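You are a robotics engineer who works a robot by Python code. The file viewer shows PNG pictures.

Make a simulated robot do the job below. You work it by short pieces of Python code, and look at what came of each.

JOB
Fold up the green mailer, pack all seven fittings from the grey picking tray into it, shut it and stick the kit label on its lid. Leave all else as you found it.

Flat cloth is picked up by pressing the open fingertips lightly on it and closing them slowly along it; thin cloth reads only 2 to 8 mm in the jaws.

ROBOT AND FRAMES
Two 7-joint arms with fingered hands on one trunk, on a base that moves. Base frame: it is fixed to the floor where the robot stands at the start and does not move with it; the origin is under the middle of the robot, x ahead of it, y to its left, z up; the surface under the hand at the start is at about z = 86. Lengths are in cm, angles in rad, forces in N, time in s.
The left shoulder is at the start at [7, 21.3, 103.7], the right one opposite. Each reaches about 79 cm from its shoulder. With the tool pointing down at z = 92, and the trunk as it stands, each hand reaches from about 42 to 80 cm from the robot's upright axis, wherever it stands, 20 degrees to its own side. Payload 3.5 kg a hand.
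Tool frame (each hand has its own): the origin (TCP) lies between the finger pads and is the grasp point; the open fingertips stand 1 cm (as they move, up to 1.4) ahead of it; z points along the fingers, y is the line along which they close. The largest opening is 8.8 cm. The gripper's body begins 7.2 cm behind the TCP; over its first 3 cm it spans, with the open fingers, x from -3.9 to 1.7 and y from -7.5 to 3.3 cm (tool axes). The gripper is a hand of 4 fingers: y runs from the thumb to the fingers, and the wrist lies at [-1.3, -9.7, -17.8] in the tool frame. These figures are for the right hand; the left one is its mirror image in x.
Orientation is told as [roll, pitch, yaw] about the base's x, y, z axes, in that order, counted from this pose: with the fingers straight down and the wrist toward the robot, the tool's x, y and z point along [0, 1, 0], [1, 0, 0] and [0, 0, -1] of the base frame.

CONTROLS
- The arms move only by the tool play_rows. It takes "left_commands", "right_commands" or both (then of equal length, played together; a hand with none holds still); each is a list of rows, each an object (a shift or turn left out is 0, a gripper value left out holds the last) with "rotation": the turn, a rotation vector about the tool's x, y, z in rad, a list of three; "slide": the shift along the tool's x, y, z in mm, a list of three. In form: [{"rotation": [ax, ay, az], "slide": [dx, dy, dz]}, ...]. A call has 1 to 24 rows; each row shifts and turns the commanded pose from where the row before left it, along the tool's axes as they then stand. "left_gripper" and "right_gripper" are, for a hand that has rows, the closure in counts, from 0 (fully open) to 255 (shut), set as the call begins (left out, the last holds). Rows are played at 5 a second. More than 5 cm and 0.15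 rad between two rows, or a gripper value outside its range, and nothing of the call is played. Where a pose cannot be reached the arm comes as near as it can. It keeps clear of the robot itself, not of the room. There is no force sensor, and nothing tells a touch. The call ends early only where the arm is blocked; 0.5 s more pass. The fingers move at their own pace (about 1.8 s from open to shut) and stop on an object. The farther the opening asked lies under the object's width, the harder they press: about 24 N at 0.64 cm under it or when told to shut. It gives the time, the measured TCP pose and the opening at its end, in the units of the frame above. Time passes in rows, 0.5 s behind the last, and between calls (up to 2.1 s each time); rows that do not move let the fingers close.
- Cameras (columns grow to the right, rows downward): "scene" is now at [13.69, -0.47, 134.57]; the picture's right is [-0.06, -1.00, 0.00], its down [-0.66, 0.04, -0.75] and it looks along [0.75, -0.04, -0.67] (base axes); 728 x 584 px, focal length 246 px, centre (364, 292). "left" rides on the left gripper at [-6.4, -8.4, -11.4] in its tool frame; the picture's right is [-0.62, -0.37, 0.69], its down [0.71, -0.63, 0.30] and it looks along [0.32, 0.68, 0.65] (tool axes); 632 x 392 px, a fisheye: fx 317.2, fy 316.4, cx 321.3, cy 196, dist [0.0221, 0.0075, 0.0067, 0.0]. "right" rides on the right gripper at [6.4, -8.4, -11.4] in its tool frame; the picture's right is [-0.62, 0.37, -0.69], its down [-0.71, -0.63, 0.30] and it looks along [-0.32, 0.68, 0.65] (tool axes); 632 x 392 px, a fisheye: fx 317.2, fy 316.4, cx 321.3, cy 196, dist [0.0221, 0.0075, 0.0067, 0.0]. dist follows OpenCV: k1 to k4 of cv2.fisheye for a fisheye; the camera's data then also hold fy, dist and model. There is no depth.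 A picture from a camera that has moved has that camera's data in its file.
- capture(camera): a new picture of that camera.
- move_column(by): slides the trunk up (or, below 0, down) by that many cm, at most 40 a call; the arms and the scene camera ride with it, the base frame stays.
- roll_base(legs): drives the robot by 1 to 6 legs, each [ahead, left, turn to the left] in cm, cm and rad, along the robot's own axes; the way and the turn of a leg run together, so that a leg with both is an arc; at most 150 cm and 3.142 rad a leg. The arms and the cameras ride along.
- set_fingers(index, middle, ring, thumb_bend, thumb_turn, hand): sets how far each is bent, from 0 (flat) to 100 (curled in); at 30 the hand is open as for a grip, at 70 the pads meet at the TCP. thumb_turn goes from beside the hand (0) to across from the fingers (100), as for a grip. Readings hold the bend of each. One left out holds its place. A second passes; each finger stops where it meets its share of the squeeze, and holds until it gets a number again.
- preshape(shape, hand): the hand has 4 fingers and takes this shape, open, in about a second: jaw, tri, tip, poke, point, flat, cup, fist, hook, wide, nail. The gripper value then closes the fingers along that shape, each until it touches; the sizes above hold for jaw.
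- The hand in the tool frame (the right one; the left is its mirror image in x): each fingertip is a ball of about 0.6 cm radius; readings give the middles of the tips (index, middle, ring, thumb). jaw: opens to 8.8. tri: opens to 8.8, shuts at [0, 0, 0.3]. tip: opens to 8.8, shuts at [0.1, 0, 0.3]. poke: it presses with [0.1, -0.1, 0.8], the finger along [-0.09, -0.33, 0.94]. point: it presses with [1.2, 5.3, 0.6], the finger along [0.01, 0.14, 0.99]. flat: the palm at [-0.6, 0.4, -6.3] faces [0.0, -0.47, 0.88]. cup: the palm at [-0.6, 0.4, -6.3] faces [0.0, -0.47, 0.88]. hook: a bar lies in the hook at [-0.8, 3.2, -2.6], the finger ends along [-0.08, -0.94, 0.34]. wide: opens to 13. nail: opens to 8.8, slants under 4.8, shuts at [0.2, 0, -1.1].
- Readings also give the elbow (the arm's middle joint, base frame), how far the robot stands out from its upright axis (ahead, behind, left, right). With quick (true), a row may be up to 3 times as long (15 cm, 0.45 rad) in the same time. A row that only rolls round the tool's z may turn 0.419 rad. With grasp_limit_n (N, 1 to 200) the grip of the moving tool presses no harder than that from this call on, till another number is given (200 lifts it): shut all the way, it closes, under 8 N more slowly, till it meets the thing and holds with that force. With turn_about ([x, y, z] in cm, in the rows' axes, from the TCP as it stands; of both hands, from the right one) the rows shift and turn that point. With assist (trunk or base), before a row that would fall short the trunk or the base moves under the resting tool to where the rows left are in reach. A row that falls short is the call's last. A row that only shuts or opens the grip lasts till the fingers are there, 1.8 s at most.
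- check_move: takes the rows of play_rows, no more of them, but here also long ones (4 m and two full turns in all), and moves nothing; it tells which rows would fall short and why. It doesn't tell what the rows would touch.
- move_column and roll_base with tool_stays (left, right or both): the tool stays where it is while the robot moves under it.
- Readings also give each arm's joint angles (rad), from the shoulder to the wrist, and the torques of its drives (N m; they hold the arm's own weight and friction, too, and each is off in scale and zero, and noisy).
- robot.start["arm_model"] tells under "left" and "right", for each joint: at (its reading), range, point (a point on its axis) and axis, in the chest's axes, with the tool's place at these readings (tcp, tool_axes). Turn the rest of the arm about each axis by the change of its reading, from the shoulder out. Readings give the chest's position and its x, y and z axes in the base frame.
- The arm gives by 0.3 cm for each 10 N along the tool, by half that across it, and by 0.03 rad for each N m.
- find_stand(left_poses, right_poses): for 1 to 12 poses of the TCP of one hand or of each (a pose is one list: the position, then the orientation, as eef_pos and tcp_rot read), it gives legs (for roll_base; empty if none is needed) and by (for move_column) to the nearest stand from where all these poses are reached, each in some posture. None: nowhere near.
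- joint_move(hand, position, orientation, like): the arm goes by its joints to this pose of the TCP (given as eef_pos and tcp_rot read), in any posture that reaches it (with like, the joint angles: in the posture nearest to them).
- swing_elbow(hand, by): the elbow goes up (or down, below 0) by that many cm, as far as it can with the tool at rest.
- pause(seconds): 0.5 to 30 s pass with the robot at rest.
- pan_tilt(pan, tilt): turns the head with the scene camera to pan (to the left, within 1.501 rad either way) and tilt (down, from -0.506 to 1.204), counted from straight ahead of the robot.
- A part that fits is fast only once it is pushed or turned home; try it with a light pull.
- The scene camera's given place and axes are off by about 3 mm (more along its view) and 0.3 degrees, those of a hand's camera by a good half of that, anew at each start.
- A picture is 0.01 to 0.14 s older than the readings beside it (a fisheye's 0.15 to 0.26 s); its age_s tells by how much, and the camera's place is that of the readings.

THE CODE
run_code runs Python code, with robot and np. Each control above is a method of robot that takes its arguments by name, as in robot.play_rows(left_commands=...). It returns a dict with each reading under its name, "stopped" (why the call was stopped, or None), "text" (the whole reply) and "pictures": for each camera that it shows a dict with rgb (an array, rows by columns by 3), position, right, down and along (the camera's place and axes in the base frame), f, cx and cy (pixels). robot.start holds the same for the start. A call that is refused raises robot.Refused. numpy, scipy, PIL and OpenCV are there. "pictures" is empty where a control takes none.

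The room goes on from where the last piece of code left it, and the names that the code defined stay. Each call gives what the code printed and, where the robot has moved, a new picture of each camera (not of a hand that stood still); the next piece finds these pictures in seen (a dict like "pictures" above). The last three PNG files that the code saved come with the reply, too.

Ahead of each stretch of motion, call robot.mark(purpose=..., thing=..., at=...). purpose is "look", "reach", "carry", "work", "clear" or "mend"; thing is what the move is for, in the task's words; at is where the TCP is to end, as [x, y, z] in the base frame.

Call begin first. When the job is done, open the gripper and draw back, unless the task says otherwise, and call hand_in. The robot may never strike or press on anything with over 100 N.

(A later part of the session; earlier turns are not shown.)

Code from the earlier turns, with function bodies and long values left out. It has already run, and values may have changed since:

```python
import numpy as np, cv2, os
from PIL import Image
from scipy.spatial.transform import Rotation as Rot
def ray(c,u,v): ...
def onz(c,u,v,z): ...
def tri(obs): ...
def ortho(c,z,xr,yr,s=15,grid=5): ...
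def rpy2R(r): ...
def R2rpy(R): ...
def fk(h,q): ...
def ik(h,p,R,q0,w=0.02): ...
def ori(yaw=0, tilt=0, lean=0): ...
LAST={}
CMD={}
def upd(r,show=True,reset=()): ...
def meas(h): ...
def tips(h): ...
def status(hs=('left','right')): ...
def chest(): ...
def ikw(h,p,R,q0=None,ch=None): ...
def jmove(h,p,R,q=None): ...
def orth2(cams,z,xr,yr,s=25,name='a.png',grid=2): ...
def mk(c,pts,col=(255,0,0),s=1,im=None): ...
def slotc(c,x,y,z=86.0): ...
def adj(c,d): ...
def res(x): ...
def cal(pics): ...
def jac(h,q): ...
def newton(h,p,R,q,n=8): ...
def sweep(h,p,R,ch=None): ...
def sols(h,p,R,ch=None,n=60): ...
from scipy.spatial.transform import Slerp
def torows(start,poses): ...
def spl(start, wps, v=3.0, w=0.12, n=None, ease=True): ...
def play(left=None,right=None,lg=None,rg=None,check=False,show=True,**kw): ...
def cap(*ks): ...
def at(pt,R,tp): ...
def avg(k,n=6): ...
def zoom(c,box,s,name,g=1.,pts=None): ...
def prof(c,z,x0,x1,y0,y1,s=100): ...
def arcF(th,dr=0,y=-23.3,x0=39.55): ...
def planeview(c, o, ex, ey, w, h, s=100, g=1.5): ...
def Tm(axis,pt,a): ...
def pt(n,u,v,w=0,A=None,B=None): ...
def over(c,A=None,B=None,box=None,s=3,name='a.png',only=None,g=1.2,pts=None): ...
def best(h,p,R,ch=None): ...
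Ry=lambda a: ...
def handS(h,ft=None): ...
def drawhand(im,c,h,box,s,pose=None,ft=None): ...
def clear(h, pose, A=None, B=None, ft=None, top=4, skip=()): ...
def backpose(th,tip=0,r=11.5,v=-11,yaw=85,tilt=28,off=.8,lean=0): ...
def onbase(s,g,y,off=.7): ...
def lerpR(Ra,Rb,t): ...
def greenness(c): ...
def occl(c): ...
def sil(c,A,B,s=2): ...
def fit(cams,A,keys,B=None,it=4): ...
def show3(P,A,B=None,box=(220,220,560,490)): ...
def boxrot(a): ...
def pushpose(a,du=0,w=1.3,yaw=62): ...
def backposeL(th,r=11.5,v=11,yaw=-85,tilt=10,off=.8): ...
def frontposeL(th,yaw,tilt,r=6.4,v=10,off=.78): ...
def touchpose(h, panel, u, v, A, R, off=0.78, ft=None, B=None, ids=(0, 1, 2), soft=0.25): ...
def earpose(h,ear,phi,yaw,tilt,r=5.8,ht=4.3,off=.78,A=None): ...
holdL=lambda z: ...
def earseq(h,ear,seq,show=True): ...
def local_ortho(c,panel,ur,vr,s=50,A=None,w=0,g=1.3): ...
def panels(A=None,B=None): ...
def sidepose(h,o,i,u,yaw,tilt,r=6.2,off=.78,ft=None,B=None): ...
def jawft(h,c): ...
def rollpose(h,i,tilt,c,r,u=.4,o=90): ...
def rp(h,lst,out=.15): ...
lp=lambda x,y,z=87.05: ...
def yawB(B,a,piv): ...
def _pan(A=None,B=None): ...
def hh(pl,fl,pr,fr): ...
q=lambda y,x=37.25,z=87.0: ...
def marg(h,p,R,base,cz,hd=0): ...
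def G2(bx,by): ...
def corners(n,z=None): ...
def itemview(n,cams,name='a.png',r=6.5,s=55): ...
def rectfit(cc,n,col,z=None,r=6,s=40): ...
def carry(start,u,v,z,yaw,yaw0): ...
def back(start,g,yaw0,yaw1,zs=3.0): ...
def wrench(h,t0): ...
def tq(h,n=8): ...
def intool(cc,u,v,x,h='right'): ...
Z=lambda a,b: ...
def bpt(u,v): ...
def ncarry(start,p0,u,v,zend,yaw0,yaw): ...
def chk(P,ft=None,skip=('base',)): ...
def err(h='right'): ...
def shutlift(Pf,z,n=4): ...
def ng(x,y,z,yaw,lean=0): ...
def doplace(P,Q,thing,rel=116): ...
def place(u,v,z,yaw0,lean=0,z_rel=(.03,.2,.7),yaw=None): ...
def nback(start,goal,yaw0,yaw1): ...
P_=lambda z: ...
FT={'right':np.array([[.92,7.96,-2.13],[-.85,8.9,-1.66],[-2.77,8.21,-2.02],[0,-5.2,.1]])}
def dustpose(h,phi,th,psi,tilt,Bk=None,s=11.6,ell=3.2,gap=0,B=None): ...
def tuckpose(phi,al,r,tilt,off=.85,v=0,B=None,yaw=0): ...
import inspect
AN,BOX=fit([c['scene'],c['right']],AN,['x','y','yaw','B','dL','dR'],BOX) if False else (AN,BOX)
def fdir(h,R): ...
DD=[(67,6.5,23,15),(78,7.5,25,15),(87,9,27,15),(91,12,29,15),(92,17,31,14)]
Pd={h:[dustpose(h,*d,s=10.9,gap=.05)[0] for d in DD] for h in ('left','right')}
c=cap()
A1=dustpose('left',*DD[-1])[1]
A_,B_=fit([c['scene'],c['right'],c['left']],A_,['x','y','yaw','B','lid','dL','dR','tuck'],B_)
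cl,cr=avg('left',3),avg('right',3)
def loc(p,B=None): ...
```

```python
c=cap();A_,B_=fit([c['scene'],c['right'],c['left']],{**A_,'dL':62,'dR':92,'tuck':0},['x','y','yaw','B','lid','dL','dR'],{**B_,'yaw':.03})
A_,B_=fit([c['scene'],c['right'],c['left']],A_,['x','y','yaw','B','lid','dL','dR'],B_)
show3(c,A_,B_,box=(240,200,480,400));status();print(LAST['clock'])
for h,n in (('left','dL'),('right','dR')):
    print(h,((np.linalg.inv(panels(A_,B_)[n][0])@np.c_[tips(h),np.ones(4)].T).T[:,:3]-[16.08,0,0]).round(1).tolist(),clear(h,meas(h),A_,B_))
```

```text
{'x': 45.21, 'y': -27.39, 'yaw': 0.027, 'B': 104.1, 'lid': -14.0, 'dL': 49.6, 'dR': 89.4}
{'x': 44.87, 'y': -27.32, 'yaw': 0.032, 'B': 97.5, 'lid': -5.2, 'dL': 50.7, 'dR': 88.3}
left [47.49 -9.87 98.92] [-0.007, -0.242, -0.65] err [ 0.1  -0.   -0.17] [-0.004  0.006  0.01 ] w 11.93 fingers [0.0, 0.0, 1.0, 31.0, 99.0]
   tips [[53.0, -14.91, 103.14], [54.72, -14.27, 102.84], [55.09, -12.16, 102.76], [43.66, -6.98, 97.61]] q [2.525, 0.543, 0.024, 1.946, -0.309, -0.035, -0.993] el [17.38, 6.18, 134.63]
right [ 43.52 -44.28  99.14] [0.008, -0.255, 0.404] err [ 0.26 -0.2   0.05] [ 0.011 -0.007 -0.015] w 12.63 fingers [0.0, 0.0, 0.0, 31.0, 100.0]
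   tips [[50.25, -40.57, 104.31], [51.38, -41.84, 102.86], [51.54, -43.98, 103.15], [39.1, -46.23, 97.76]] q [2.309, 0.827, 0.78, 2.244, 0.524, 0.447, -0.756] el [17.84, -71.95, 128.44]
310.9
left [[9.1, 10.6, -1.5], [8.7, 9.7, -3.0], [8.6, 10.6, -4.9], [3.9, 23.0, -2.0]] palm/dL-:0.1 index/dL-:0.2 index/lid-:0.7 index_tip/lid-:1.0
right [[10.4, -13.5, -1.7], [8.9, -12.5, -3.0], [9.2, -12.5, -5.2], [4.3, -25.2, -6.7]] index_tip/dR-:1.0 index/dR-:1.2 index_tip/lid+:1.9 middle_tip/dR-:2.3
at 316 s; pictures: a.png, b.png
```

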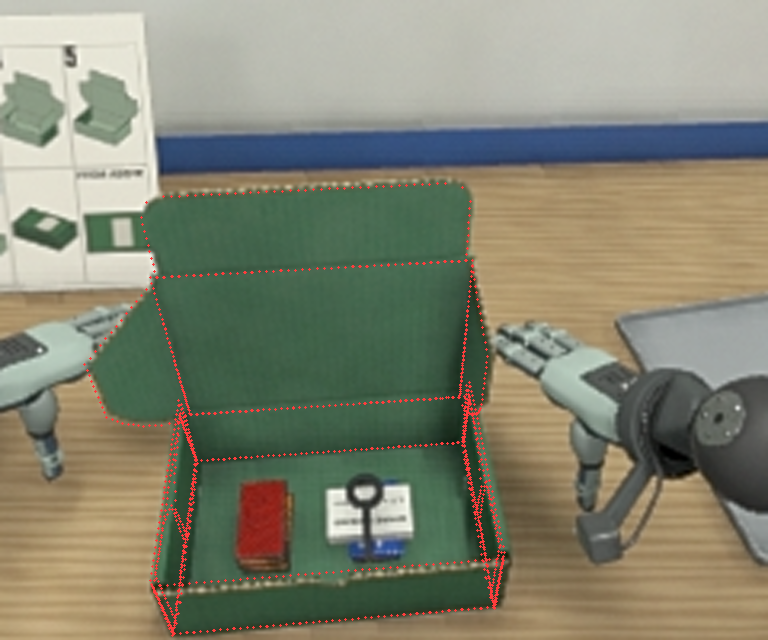

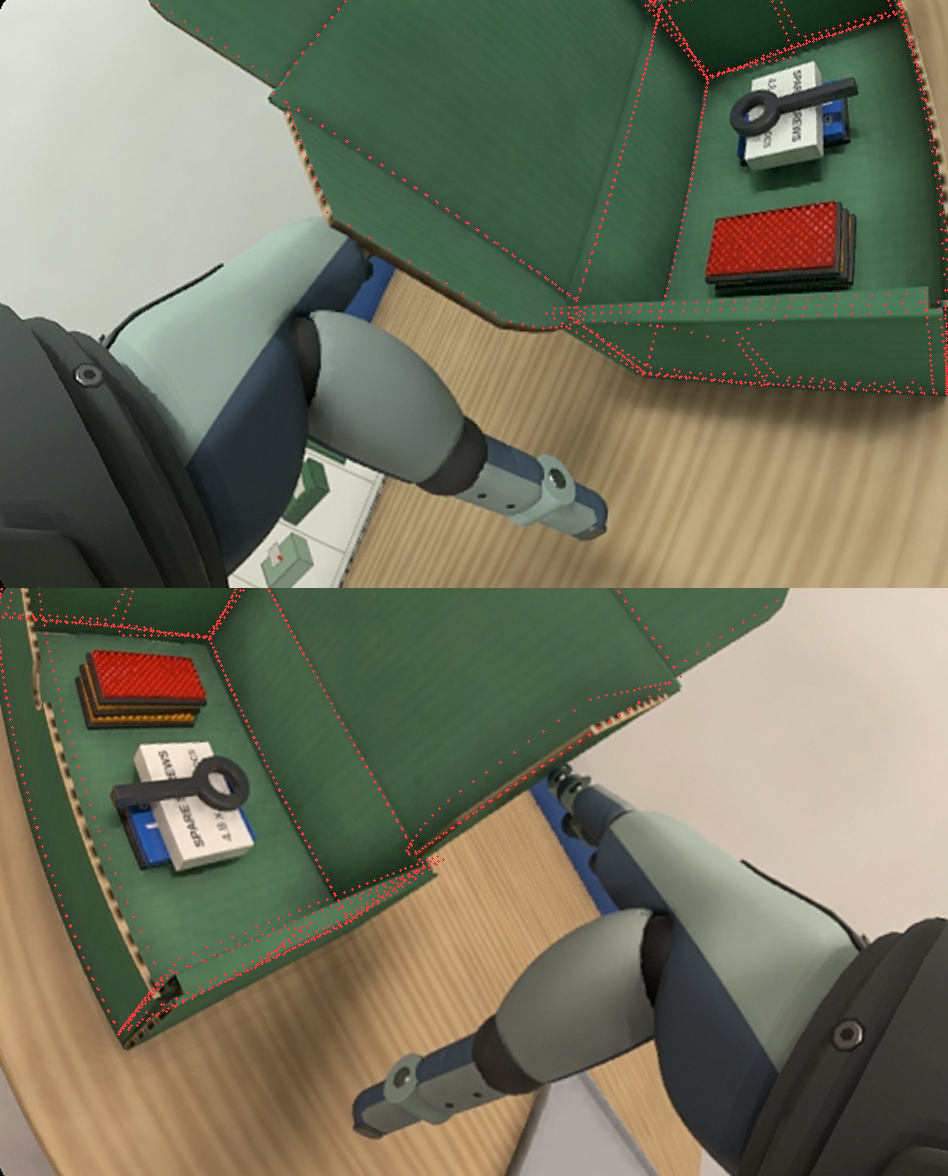

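```python
c0=c;c=cap()
print([float(np.abs(c[k]['rgb'].astype(int)-c0[k]['rgb']).mean()) for k in c],c['scene'].keys())
A_,B_=fit([c['scene'],c['right'],c['left']],A_,['x','y','yaw','B','lid','dL','dR','tip','roll'],B_)
A_,B_=fit([c['scene'],c['right'],c['left']],A_,['x','y','yaw','B','lid','dL','dR','tip','roll','F'],B_)
show3(c,A_,B_,box=(240,200,480,400))
```

```text
[0.8258850168096743, 2.9427527340049946, 4.601054583225696] dict_keys(['position', 'right', 'down', 'along', 'f', 'cx', 'cy', 'age_s', 'rgb'])
{'x': 44.87, 'y': -27.49, 'yaw': 0.027, 'B': 95.5, 'lid': -1.9, 'dL': 51.0, 'dR': 88.3, 'tip': -1.5, 'roll': -0.3}
{'x': 44.86, 'y': -27.57, 'yaw': 0.029, 'B': 95.3, 'lid': -1.5, 'dL': 50.7, 'dR': 88.5, 'tip': -1.6, 'roll': -0.5, 'F': 108.0}
at 316 s; pictures: a.png, b.png
```

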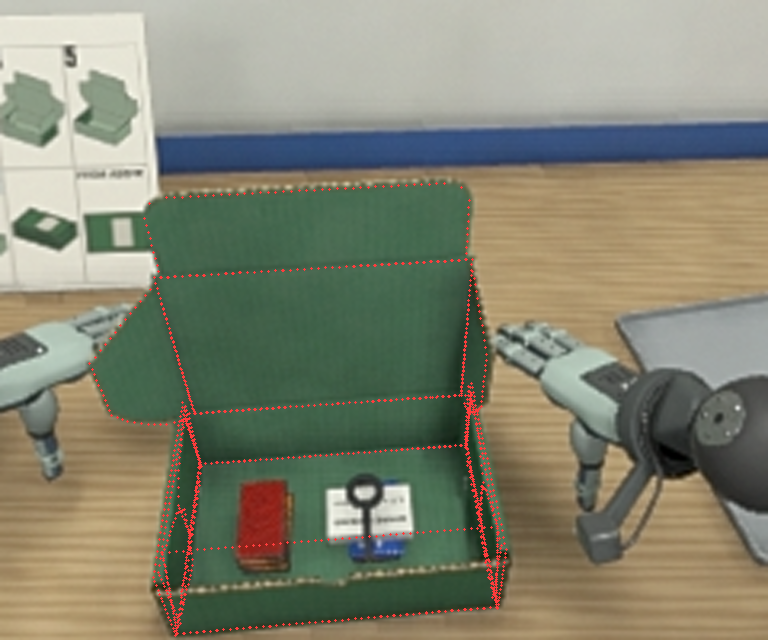

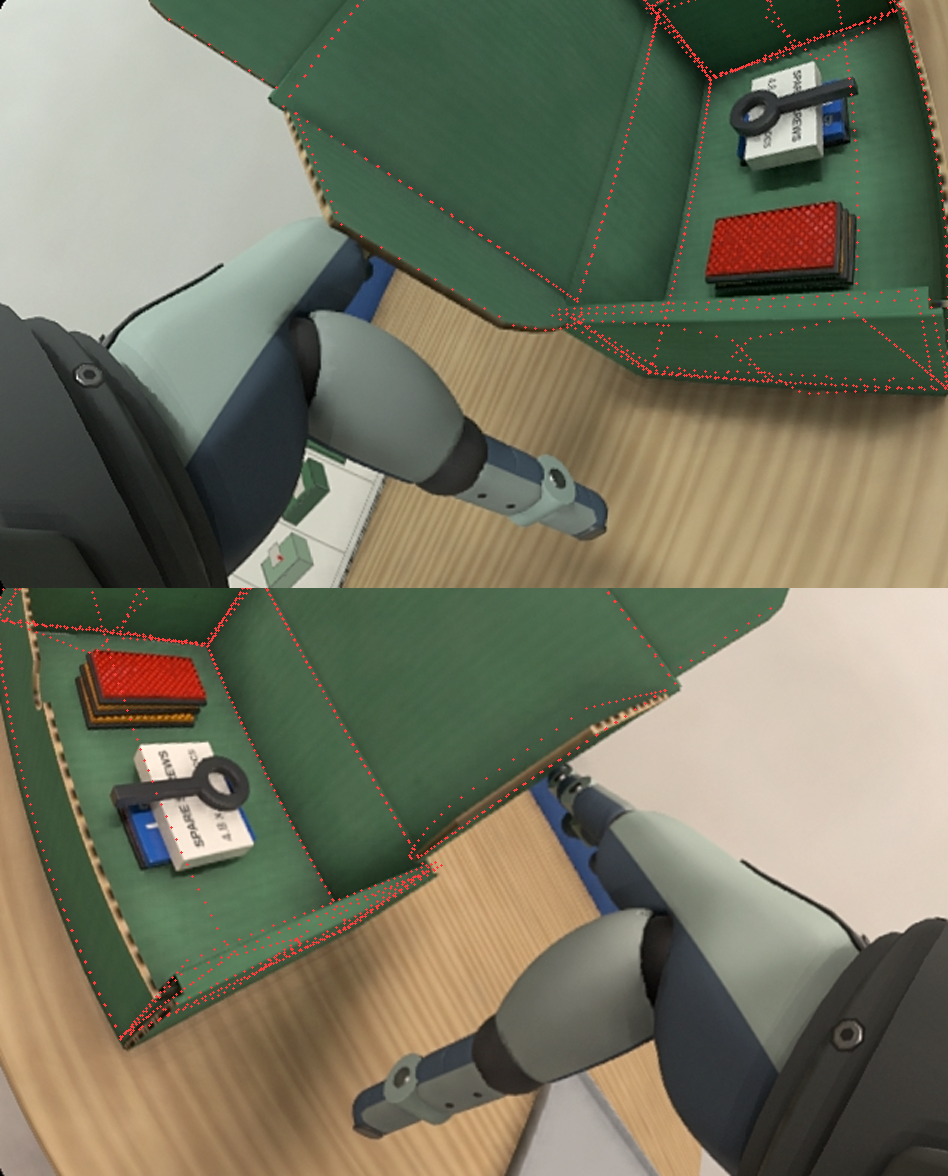

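```python
z=[{'slide':[0,0,0]}];r=robot.check_move(left_commands=z,right_commands=z);print(r['text']);print([k for k in r if k not in('text','pictures')])
cs,cl,cr=avg('scene',6),avg('left',3),avg('right',3)
zoom(cs,(255,245,425,405),7,'a.png',1.4)
zoom(cr,(40,0,500,330),3,'b.png',1.6)
zoom(cl,(150,0,632,300),3,'c.png',1.6)
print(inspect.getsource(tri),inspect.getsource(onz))
```

```text
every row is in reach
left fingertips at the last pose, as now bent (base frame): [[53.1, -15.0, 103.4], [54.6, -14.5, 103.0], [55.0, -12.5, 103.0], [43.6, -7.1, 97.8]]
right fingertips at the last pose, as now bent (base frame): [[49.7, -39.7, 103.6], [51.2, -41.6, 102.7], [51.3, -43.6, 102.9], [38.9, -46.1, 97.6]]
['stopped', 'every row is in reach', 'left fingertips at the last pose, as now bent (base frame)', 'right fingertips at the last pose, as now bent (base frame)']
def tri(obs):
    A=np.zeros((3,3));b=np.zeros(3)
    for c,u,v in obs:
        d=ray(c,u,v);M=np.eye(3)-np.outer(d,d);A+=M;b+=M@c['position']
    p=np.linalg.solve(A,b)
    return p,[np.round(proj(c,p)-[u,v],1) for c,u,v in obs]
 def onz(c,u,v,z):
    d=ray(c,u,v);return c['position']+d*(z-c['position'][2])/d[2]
at 316 s; pictures: scene, a.png, b.png, c.png
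```

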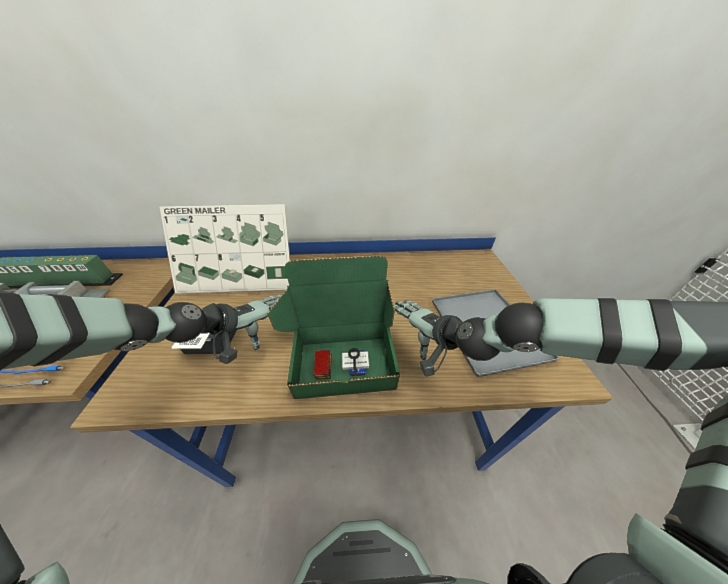

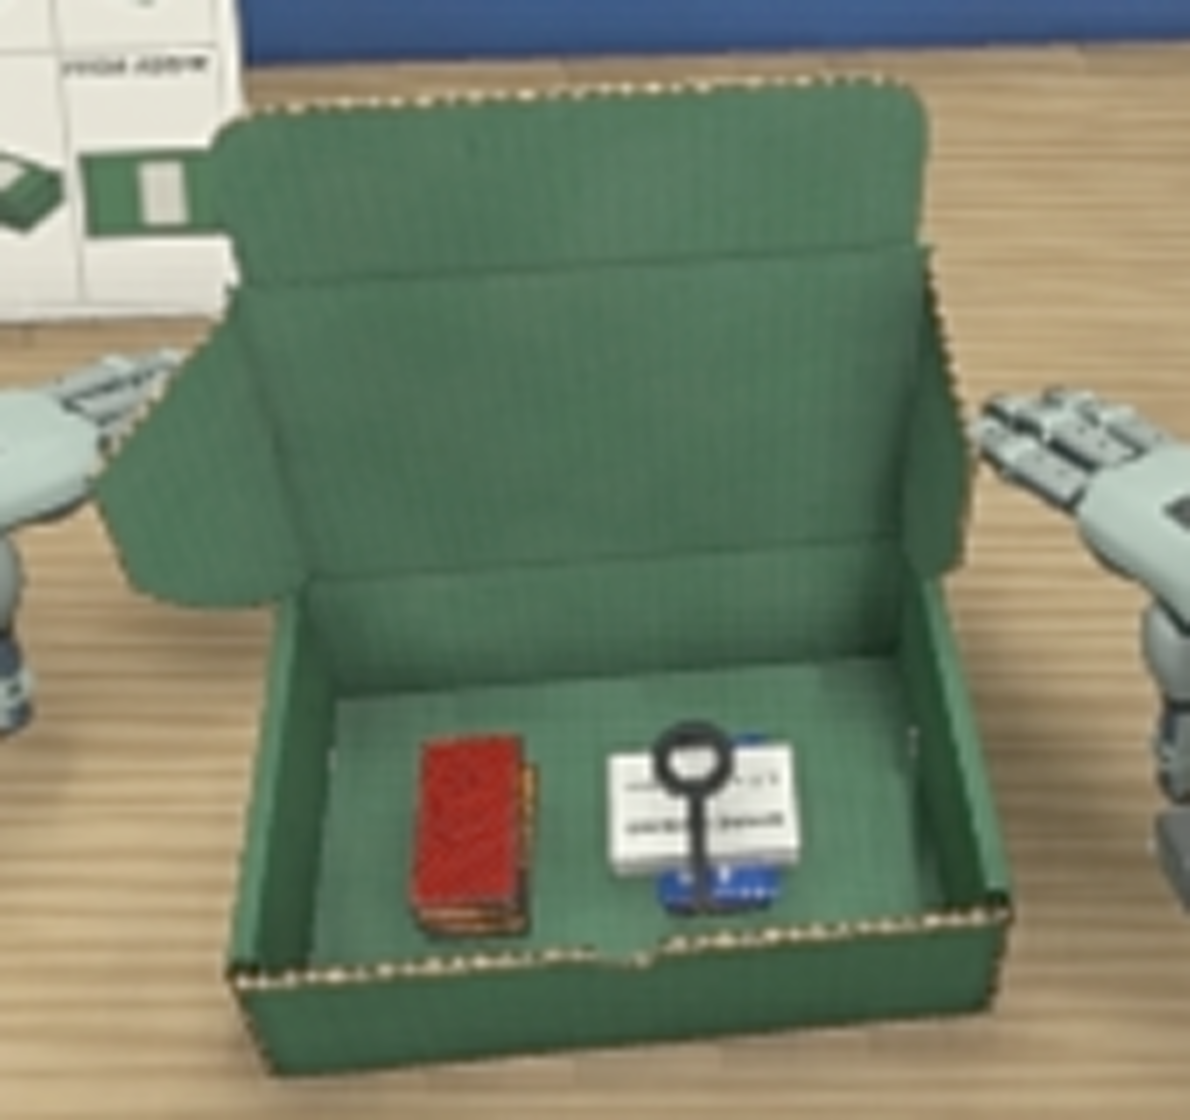

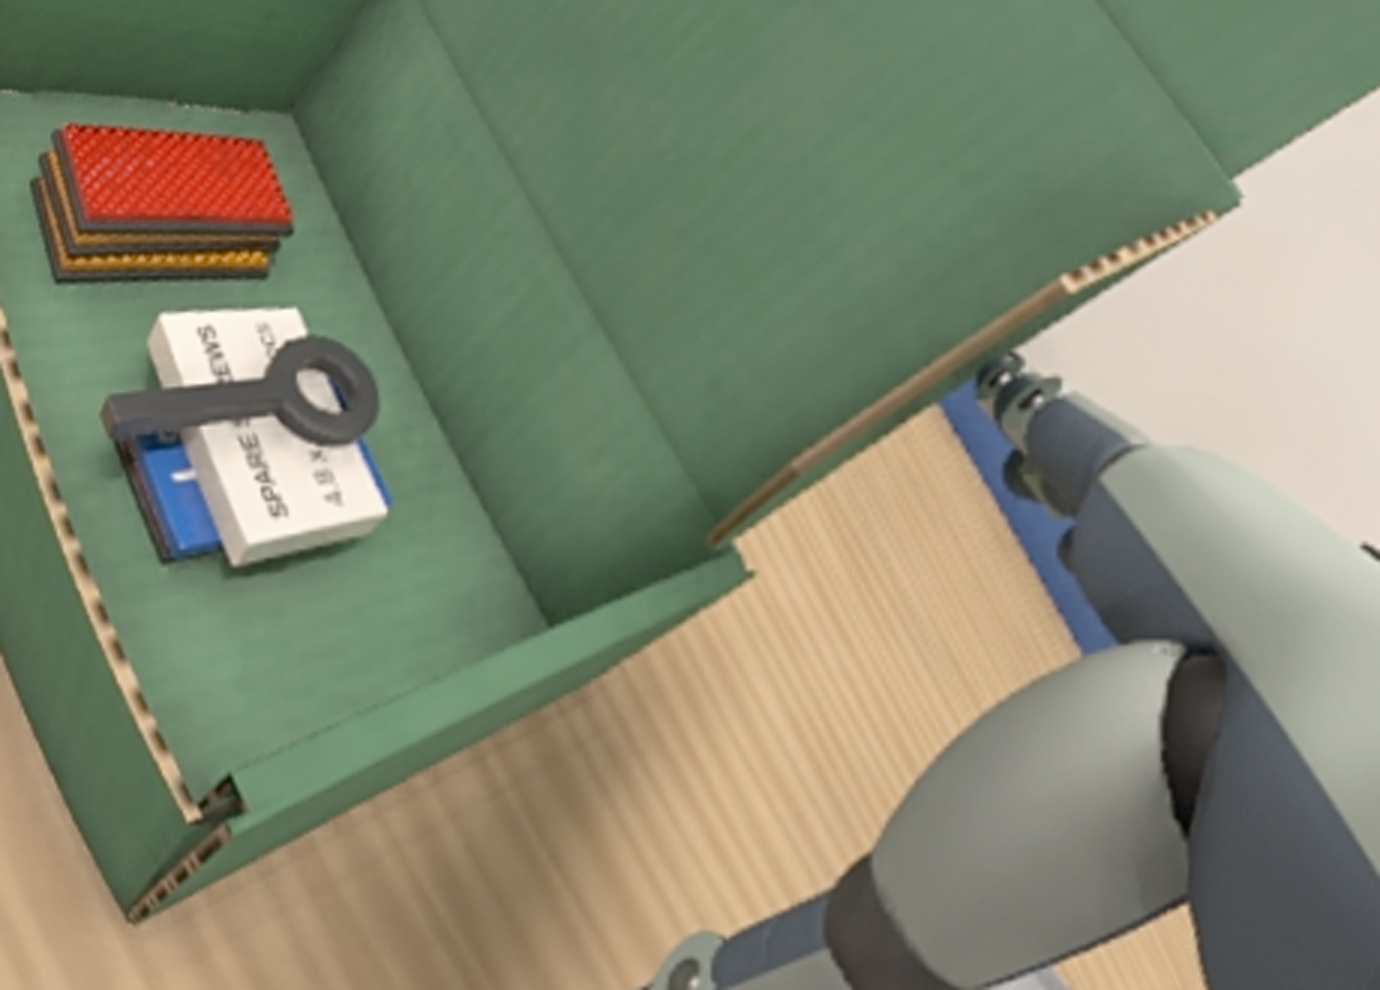

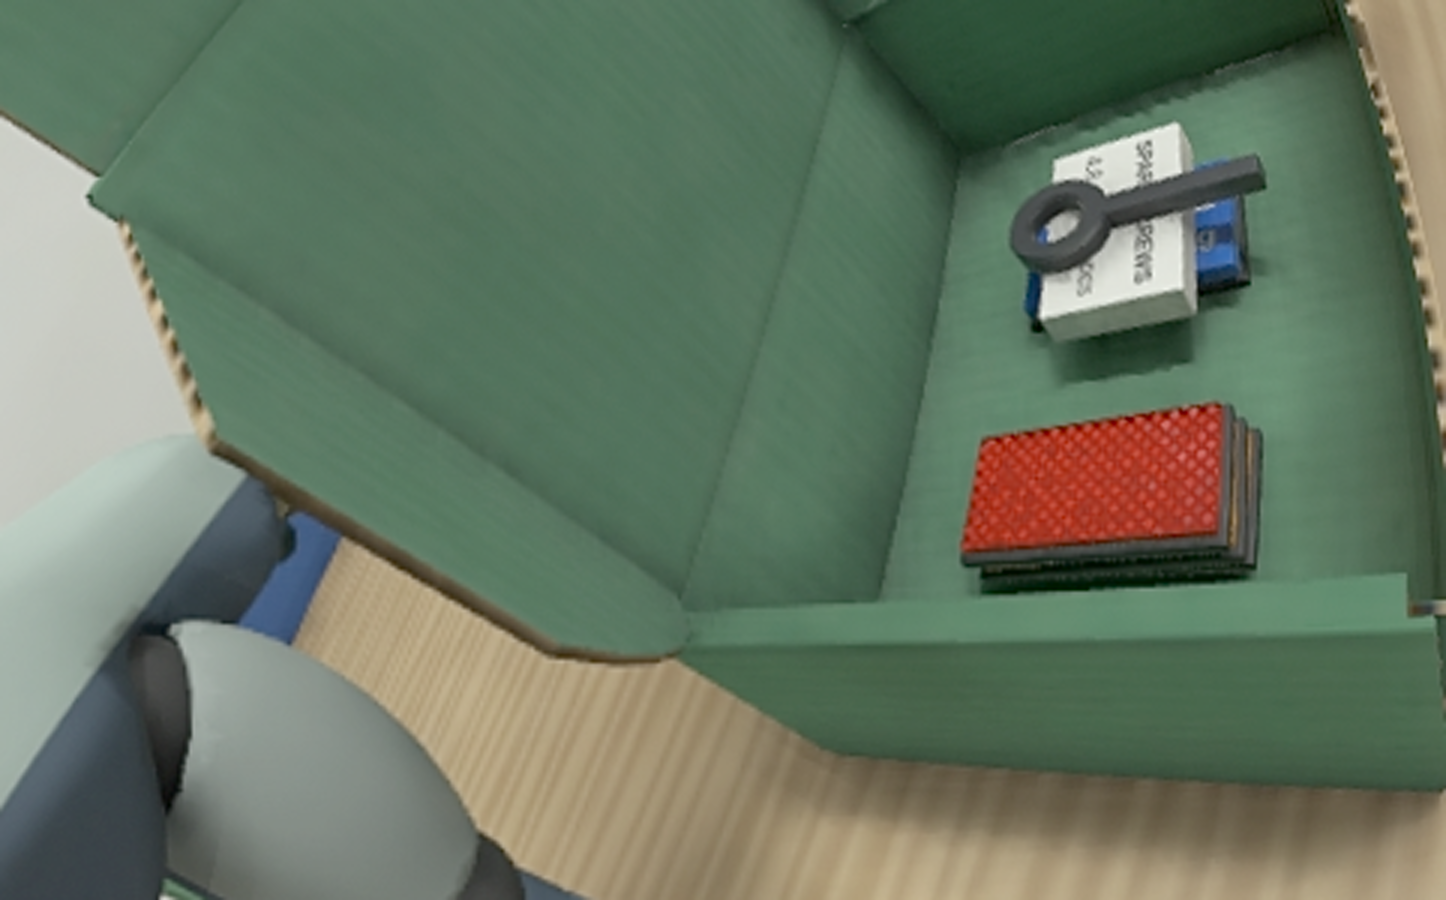

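```python
S_=lambda u,v:(cs,255+u/7-.5,245+v/7-.5);R_=lambda u,v:(cr,40+u/3-.5,v/3-.5);L_=lambda u,v:(cl,150+u/3-.5,v/3-.5)
K={'flapR':[S_(968,420),R_(1070,285)],'flapL':[S_(98,487),L_(213,447)],'lidR':[S_(932,247),R_(1240,200)],'lidL':[S_(226,289),L_(92,200)],
 'botFR':[S_(992,1008),R_(133,920)],'topFR':[S_(1010,912),R_(228,830)],'topBR':[S_(925,540),R_(752,572)],'inBL':[S_(336,695),R_(293,110)],'inBR':[S_(893,652),L_(957,155)],'flapLlow':[S_(135,590),L_(556,655)],'topFLin':[S_(257,962),L_(1405,574)]}
for k,o in K.items():
    p,e=tri(o);print(k,p.round(2),loc(p,B_).round(2),e)
print(loc(np.array([[53.1,-15,103.4],[49.7,-39.7,103.6]]),B_).round(2))
```

```text
flapR [ 47.63 -39.68 106.1 ] [[  2.41 -12.18  19.9 ]] [array([-0.5,  0.3]), array([2.3, 1.4])]
flapL [ 46.12 -11.43 106.38] [[ 1.72 16.1  20.18]] [array([-0.9, -0.7]), array([ 6.5, -2.6])]
lidR [ 52.47 -39.01 109.73] [[  7.28 -11.65  23.53]] [array([ 0.2, -0.1]), array([-0.5, -0.4])]
lidL [ 51.33 -15.42 109.91] [[ 6.81 11.96 23.71]] [array([-0.2, -0.2]), array([ 1.1, -0.4])]
botFR [ 37.09 -40.83  86.34] [[ -8.15 -13.03   0.14]] [array([0.3, 0.3]), array([ 0.6, -1.4])]
topFR [ 37.29 -40.82  92.86] [[ -7.95 -13.03   6.66]] [array([-0. , -0.1]), array([-0.2,  0.2])]
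topBR [ 53.56 -40.    93.62] [[  8.33 -12.68   7.42]] [array([ 0.4, -0.4]), array([-1.8, -0.7])]
inBL [ 52.37 -15.01  86.21] [[7.870e+00 1.234e+01 1.000e-02]] [array([-0.1,  0.5]), array([ 1.1, -0.2])]
inBR [ 53.12 -38.84  86.98] [[  7.93 -11.5    0.78]] [array([-0. , -0.4]), array([1. , 0.1])]
flapLlow [ 46.63 -11.26 100.55] [[ 2.23 16.25 14.35]] [array([-0.2, -0.3]), array([ 1.6, -0.2])]
topFLin [ 36.49 -15.84  93.65] [[-8.03 11.97  7.45]] [array([ 0.3, -0.5]), array([2. , 1.3])]
[[  8.6   12.33  17.2 ]
 [  4.49 -12.26  17.4 ]]
at 316 s; pictures: none, as the robot has not moved
```

```python
BOX.update(x=44.85,y=-27.55,yaw=.04);AN.update(F=88,B=91,lid=3,dL=51,dR=75,tip=0,roll=0,tuck=0)
def jft(h,c):
    f=jawft(h,c).copy();f[3,1]-=.3;return f
def cagepose(h,phi,wt=4.0,s=10.,gap=0,psi=20,lean=60,tilt=0,cnt=128,A=None,B=None):
    sg=1 if h=='left' else -1;A={**(A or AN),'dL':phi,'dR':phi};R=ori(np.degrees((B or BOX)['yaw'])-sg*psi,tilt,-sg*lean)
    out=(.85+gap+wt*np.cos(np.radians(phi)))/np.sin(np.radians(phi))
    return at(pt('lid',16.08+s,sg*(11.65+out),wt,A,B),R,jft(h,cnt)[3]),A
BS=(-6.6,-30.4)
for psi in (5,20):
  for lean in (45,60,75):
    o=[]
    for h in ('left','right'):
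        for phi,g in ((55,2),(120,0)):
            P,A=cagepose(h,phi,gap=g,psi=psi,lean=lean);o.append(marg(h,*P,BS,115.7))
    print(psi,lean,o,Rot.from_matrix(CMD['right'][1].T@P[1]).magnitude().round(2))
    for phi in (55,90,120):
        P,A=cagepose('right',phi,psi=psi,lean=lean);print('     ',phi,clear('right',P,A,ft=jft('right',128),top=5))
```

```text
Traceback (most recent call last):
  File "code173", line 16, in <module>
    print(psi,lean,o,Rot.from_matrix(CMD['right'][1].T@P[1]).magnitude().round(2))
                     ^^^^^^^^^^^^^^^^^^^^^^^^^^^^^^^^^^^^^^^^^^^^^^^^^^^^^^^^^
AttributeError: 'float' object has no attribute 'round'
at 316 s; pictures: none, as the robot has not moved
```

```python
for psi in (5,20):
  for lean in (45,60,75):
    o=[]
    for h in ('left','right'):
        for phi,g in ((55,2),(120,0)):
            P,A=cagepose(h,phi,gap=g,psi=psi,lean=lean);o.append(marg(h,*P,BS,115.7))
    print(psi,lean,o,round(Rot.from_matrix(CMD['right'][1].T@P[1]).magnitude(),2))
    for phi in (55,90,120):
        P,A=cagepose('right',phi,psi=psi,lean=lean);print('     ',phi,clear('right',P,A,ft=jft('right',128),top=5))
```

```text
5 45 ['0.86', '0.78', '0.91', '0.86'] 0.84
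      55 thumb_tip/dR-:0.0 thumb/dR-:0.3 index_tip/dR-:2.7 index_tip/lid-:2.8 index/dR-:3.4
      90 thumb_tip/dR-:0.0 thumb/dR-:0.6 index_tip/lid-:1.1 index_tip/dR+:1.3 middle_tip/lid-:1.4
      120 thumb_tip/dR-:0.0 thumb/dR-:0.7 index_tip/lid-:1.1 middle_tip/lid-:1.2 ring_tip/lid-:1.2
5 60 ['0.90', '0.80', '0.95', '0.87'] 1.07
      55 thumb_tip/dR-:0.0 thumb/dR-:0.5 index_tip/dR-:2.8 index_tip/lid-:2.9 middle_tip/dR-:3.3
      90 thumb_tip/dR-:0.0 thumb/dR-:0.8 index_tip/lid-:1.1 index_tip/dR+:1.3 middle_tip/lid-:1.3
      120 thumb_tip/dR-:0.0 thumb/dR-:0.8 index_tip/lid-:1.1 middle_tip/lid-:1.2 ring_tip/lid-:1.2
5 75 ['0.97', '0.86', '1.02', '0.93'] 1.32
      55 thumb_tip/dR-:0.0 thumb/dR-:0.5 index_tip/dR-:2.9 index_tip/lid-:3.0 middle_tip/dR-:3.1
      90 thumb_tip/dR-:0.0 thumb/dR-:0.9 index_tip/lid-:1.2 middle_tip/lid-:1.2 index_tip/dR-:1.3
      120 thumb_tip/dR-:0.0 thumb/dR-:0.9 index_tip/lid-:1.1 middle_tip/lid-:1.1 ring_tip/lid-:1.1
20 45 ['1.00', '0.98', '1.05', '1.06'] 0.82
      55 thumb_tip/dR-:0.0 thumb/dR-:0.5 index_tip/dR-:1.3 index_tip/lid-:1.3 index/dR-:1.9
      90 thumb_tip/dR-:0.0 index_tip/lid-:0.7 thumb/dR-:0.7 middle_tip/lid-:1.0 index/lid-:1.2
      120 thumb_tip/dR-:0.0 thumb/dR-:0.6 index_tip/lid-:0.7 middle_tip/lid-:1.0 index/lid-:1.2
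20 60 ['1.13', '1.04', '1.16', '1.12'] 1.07
      55 thumb_tip/dR-:0.0 thumb/dR-:0.6 index_tip/dR-:1.3 index_tip/lid-:1.4 middle_tip/dR-:1.9
      90 thumb_tip/dR-:0.0 index_tip/lid-:0.7 middle_tip/lid-:0.9 thumb/dR-:0.9 index/lid-:1.2
      120 thumb_tip/dR-:0.0 index_tip/lid-:0.7 thumb/dR-:0.8 middle_tip/lid-:0.9 index/lid-:1.2
20 75 ['1.09', '1.13', '1.11', '1.11'] 1.32
      55 thumb_tip/dR-:0.0 thumb/dR-:0.7 index_tip/dR-:1.4 index_tip/lid-:1.5 middle_tip/dR-:1.7
      90 thumb_tip/dR-:0.0 index_tip/lid-:0.8 middle_tip/lid-:0.8 ring_tip/lid-:0.9 thumb/dR-:1.0
      120 thumb_tip/dR-:0.0 index_tip/lid-:0.8 middle_tip/lid-:0.8 ring_tip/lid-:0.9 thumb/dR-:0.9
at 316 s; pictures: none, as the robot has not moved
```

```python
CNT=135
KW=dict(psi=20,lean=55,cnt=CNT)
GP={'left':cagepose('left',50,gap=1.6,wt=3.6,**KW)[0],'right':cagepose('right',62,gap=2.0,wt=3.8,**KW)[0]}
def mid(a,b,t): return Slerp([0,1],Rot.from_matrix([a,b]))(t).as_matrix()
PP={}
for h,sg in (('left',1),('right',-1)):
    s=CMD[h];G=GP[h];print(h,s[0].round(1),G[0].round(1))
    W=[(s[0]+[.6,sg*(3.4 if h=='left' else 2.),.8],mid(s[1],G[1],.12)),((s[0]+G[0])/2+[0,sg*(3.3 if h=='left' else 1.5),.5],mid(s[1],G[1],.55)),G]
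    PP[h]=spl(s,W,n=10)
    for i,q_ in enumerate(PP[h]):
        t=min(1,(i+2)*.2/1.3);f0=FT[h] if h=='left' else jft(h,0);ft=f0*(1-t)+jft(h,CNT)*t
        print('  ',q_[0].round(1),clear(h,q_,{**AN,'dL':48,'dR':66},ft=ft,top=3))
play(left=PP['left'],right=PP['right'],check=True)
```

```text
left [47.4 -9.9 99.1] [ 50.9 -10.2 104. ]
   [47.8 -7.3 99.6] index/dL-:2.5 index_tip/dL-:2.6 palm/dL-:2.9
   [ 48.1  -6.5 100.1] index_tip/dL-:3.8 index/dL-:3.9 palm/dL-:4.4
   [ 48.4  -6.5 100.6] index_tip/dL-:4.2 index/dL-:4.4 palm/dL-:5.2
   [ 48.7  -6.6 101.2] index_tip/dL-:4.4 index/dL-:4.7 thumb_tip/dL-:5.6
   [ 49.   -6.7 101.8] index_tip/dL-:4.4 index/dL-:4.8 thumb_tip/dL-:5.1
   [ 49.3  -6.8 102.3] index_tip/dL-:4.4 thumb_tip/dL-:4.6 index/dL-:5.0
   [ 49.7  -7.5 102.9] thumb_tip/dL-:3.9 index_tip/dL-:4.3 thumb/dL-:4.5
   [ 50.1  -8.3 103.3] thumb_tip/dL-:2.9 thumb/dL-:3.6 index_tip/dL-:4.0
   [ 50.5  -9.2 103.7] thumb_tip/dL-:2.1 thumb/dL-:2.7 index_tip/dL-:3.7
   [ 50.9 -10.2 104. ] thumb_tip/dL-:1.4 thumb/dL-:2.0 index_tip/dL-:3.3
right [ 43.3 -44.1  99.1] [ 52.  -43.4 104. ]
   [ 43.6 -45.8  99.6] index/dR-:1.0 index_tip/dR-:1.0 middle_tip/dR-:2.4
   [ 44.2 -46.1 100.2] index_tip/dR-:1.5 index/dR-:1.6 middle_tip/dR-:2.9
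   [ 45.  -45.9 100.7] index_tip/dR-:1.7 index/dR-:1.9 middle_tip/dR-:3.1
   [ 46.  -45.7 101.3] index_tip/dR-:2.0 index/dR-:2.2 middle_tip/dR-:3.2
   [ 47.2 -45.4 101.8] index_tip/dR-:2.1 index/dR-:2.5 middle_tip/dR-:3.3
   [ 48.3 -45.1 102.4] index_tip/dR-:2.3 index/dR-:2.8 middle_tip/dR-:3.4
   [ 49.3 -44.7 102.9] index_tip/dR-:2.4 thumb_tip/dR-:2.8 index/dR-:3.0
   [ 50.3 -44.3 103.3] index_tip/dR-:2.5 thumb_tip/dR-:2.5 index/dR-:3.1
   [ 51.2 -43.9 103.7] thumb_tip/dR-:2.4 index_tip/dR-:2.5 index_tip/lid-:2.8
   [ 52.  -43.4 104. ] thumb_tip/dR-:2.4 index_tip/dR-:2.5 index_tip/lid-:2.6
every row is in reach
left fingertips at the last pose, as now bent (base frame): [[59.3, -11.2, 105.7], [60.2, -11.2, 104.3], [59.7, -9.8, 102.9], [46.1, -8.9, 104.0]]
right fingertips at the last pose, as now bent (base frame): [[60.5, -41.5, 106.6], [61.0, -41.8, 104.1], [60.9, -43.4, 102.8], [47.3, -45.4, 103.8]]
at 316 s; pictures: scene
```

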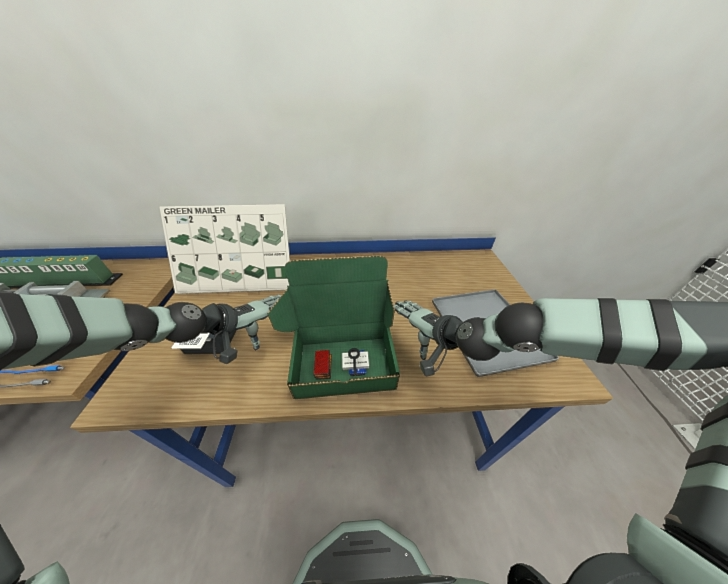

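```python
robot.mark(purpose='mend',thing='dust flaps of the mailer',at=[float(t) for t in GP['right'][0]])
upd(robot.preshape(shape='jaw',hand='right'),False)
play(left=PP['left'],right=PP['right'],lg=CNT,rg=CNT,grasp_limit_n=200)
T0={h:np.array(LAST[h+'_joint torques']) for h in ('left','right')}
c=cap();A_,B_=fit([c['scene'],c['right'],c['left']],{**AN,'dL':48,'dR':66},['x','y','yaw','B','lid','dL','dR'],BOX)
show3(c,A_,B_,box=(240,220,480,420))
for h in ('left','right'): print(LAST[h+'_fingertips'],clear(h,meas(h),A_,B_))
```

```text
["left joints allow a turn about the tool's z of: [0.873, -2.094]", "right joints allow a turn about the tool's z of: [1.92, -0.873]"]
left [ 50.93 -10.24 104.12] [-0.957, 0.001, -0.309] err [ 0.05 -0.09  0.09] [0.003 0.    0.   ] w 4.22 jaw [51.0, 51.0, 51.0, 50.0, 100.0]
   tips [[53.39, -11.61, 104.32], [53.57, -10.79, 103.22], [53.9, -9.84, 102.23], [48.3, -9.54, 103.99]] q [2.145, 0.81, 0.438, 1.395, -0.412, -0.733, -0.148] el [19.27, 11.26, 124.62]
right [ 52.27 -43.59 103.87] [0.963, 0.002, 0.393] err [ 0.25 -0.14 -0.15] [0.002 0.003 0.004] w 4.16 jaw [51.0, 52.0, 52.0, 51.0, 100.0]
   tips [[54.59, -42.06, 104.09], [54.77, -42.92, 102.83], [55.29, -43.74, 101.97], [49.69, -44.53, 103.76]] q [1.89, 0.808, 1.002, 1.37, 0.103, -0.723, -0.44] el [22.06, -71.43, 120.92]
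{'x': 44.96, 'y': -27.4, 'yaw': 0.04, 'B': 91.8, 'lid': 1.4, 'dL': 48.7, 'dR': 70.1}
[[-0.49, 2.76, 0.34], [0.89, 2.68, 0.29], [2.28, 2.71, 0.04], [0.03, -2.72, 0.19]] thumb_tip/dL-:1.5 thumb/dL-:1.9 index_tip/dL-:3.2 index_tip/lid-:3.5
[[0.48, 2.73, 0.3], [-1.04, 2.57, 0.31], [-2.3, 2.73, 0.02], [-0.03, -2.74, 0.16]] index_tip/dR-:3.0 index_tip/lid-:3.1 thumb_tip/dR-:3.4 index/dR-:3.8
at 320 s; pictures: scene, right, left, a.png, b.png
```

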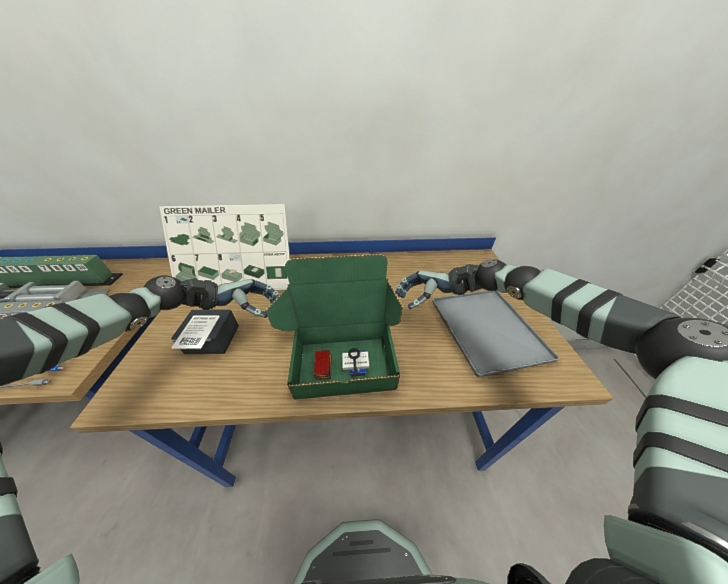

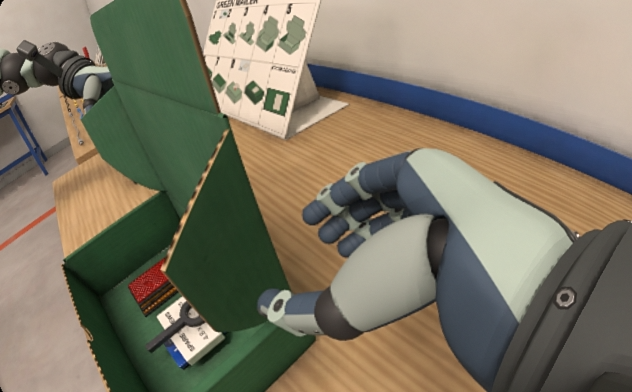

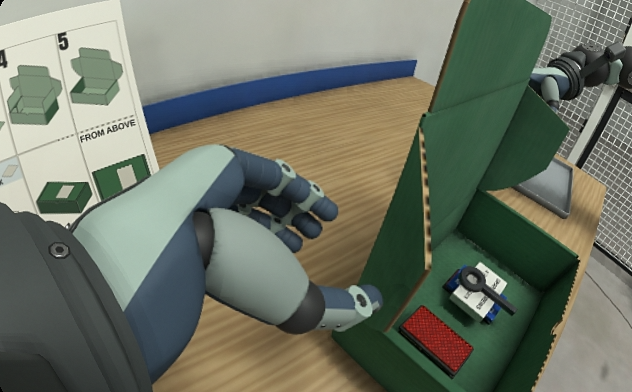

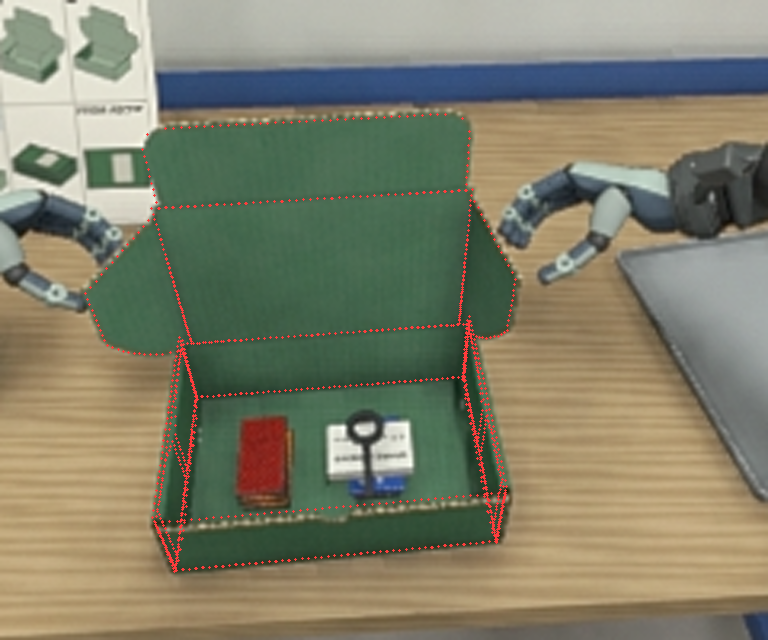

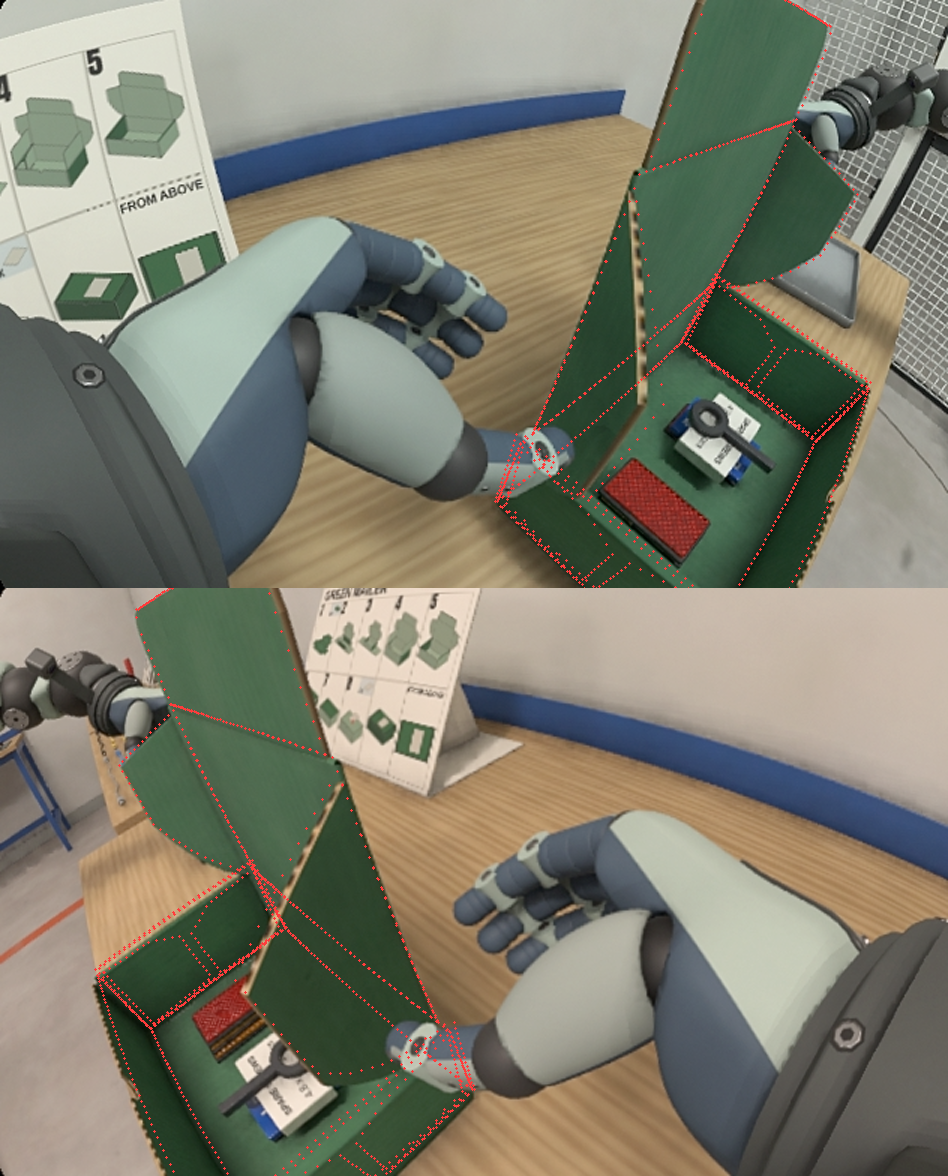

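```python
BOX.update(B_);AN.update(B=91.8,lid=1.0,dL=47,dR=69)
SQ=[(47,69,.5,3.7),(52,74,0,3.8),(62,84,-.05,3.9),(74,95,-.1,4.),(88,103,-.2,4.),(101,109,-.25,4.),(111,114,-.3,4.),(118,118,-.3,4.)]
Pd={h:[cagepose(h,q_[i],gap=q_[2],wt=q_[3],**KW)[0] for q_ in SQ] for i,h in enumerate(('left','right'))}
Pd['right'][0]=cagepose('right',69,gap=1.2,wt=3.8,**KW)[0]
for i,h in enumerate(Pd):
    print([q_[0].round(1) for q_ in Pd[h]]);print([clear(h,q_,{**AN,'dL':s_[0],'dR':s_[1]},ft=jft(h,CNT),top=2) for q_,s_ in zip(Pd[h],SQ)][3:])
robot.mark(purpose='work',thing='dust flaps of the mailer',at=[float(t) for t in Pd['right'][-1][0]])
play(left=Pd['left'],right=Pd['right'])
c=cap();A_,B_=fit([c['scene'],c['right'],c['left']],{**AN,'dL':115,'dR':115},['x','y','yaw','B','lid'],BOX)
A_.update(dL=115,dR=115);show3(c,A_,B_,box=(240,220,480,420))
for h in ('left','right'): print(LAST[h+'_fingertips'],wrench(h,T0[h]).round(1),((np.linalg.inv(panels(A_,B_)['lid'][0])@np.c_[tips(h),np.ones(4)].T).T[:,:3]-[16.08,0,0]).round(1).tolist())
```

```text
[array([ 51. , -10.9, 104.1]), array([ 51. , -12.2, 104.1]), array([ 50.9, -13.2, 104.1]), array([ 50.9, -14.3, 104.1]), array([ 50.9, -15.4, 104.1]), array([ 50.9, -16.4, 104.1]), array([ 51. , -17.2, 104.1]), array([ 51. , -17.7, 104.1])]
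['thumb_tip/dL-:-0.1 index_tip/lid-:0.5', 'thumb_tip/dL-:-0.2 index_tip/lid-:0.5', 'thumb_tip/dL-:-0.2 index_tip/lid-:0.5', 'thumb_tip/dL-:-0.3 index_tip/lid-:0.5', 'thumb_tip/dL-:-0.3 index_tip/lid-:0.5']
[array([ 52.2, -41.7, 104.1]), array([ 52.1, -40. , 104.1]), array([ 52. , -39.3, 104.1]), array([ 51.8, -38.5, 104.1]), array([ 51.8, -37.8, 104.1]), array([ 51.8, -37.3, 104.1]), array([ 51.8, -36.9, 104.1]), array([ 51.8, -36.5, 104.1])]
['thumb_tip/dR-:-0.1 index_tip/lid-:0.5', 'thumb_tip/dR-:-0.2 index_tip/lid-:0.5', 'thumb_tip/dR-:-0.2 index_tip/lid-:0.5', 'thumb_tip/dR-:-0.3 index_tip/lid-:0.5', 'thumb_tip/dR-:-0.3 index_tip/lid-:0.5']
["left joints allow a turn about the tool's z of: [1.047, -2.269]", "right joints allow a turn about the tool's z of: [1.92, -1.047]"]
left [ 50.92 -17.87 103.95] [-0.957, 0.001, -0.31] err [-0.08 -0.15 -0.15] [ 0.003  0.    -0.001] w 4.02 jaw [51.0, 51.0, 51.0, 54.0, 100.0]
   tips [[53.38, -19.25, 104.15], [53.56, -18.42, 103.05], [53.89, -17.48, 102.06], [48.22, -17.33, 103.73]] q [2.149, 0.693, 0.482, 1.51, -0.374, -0.543, -0.113] el [21.25, 8.99, 126.19]
right [ 51.91 -36.76 103.83] [0.962, 0.001, 0.395] err [ 0.15 -0.21 -0.27] [0.002 0.002 0.006] w 4.27 jaw [51.0, 52.0, 52.0, 50.0, 100.0]
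   tips [[54.23, -35.23, 104.05], [54.41, -36.09, 102.8], [54.93, -36.91, 101.93], [49.28, -37.71, 103.71]] q [1.876, 0.702, 1.037, 1.433, 0.094, -0.571, -0.367] el [23.8, -68.71, 121.57]
{'x': 45.11, 'y': -27.41, 'yaw': 0.046, 'B': 90.2, 'lid': 4.1}
[[-0.49, 2.76, 0.34], [0.89, 2.68, 0.29], [2.28, 2.71, 0.04], [0.0, -2.74, 0.38]] [ 2.4  1.1 -2.2] [[10.0, 7.8, -1.2], [8.9, 8.6, -1.3], [7.9, 9.5, -1.6], [10.0, 9.9, 3.9]]
[[0.48, 2.73, 0.3], [-1.04, 2.57, 0.31], [-2.3, 2.73, 0.02], [-0.03, -2.79, 0.18]] [-0.9 -3.7  0.4] [[9.9, -8.2, -1.3], [8.6, -9.1, -1.4], [7.7, -9.9, -1.8], [9.9, -10.5, 3.7]]
at 322 s; pictures: scene, right, left, a.png, b.png
```

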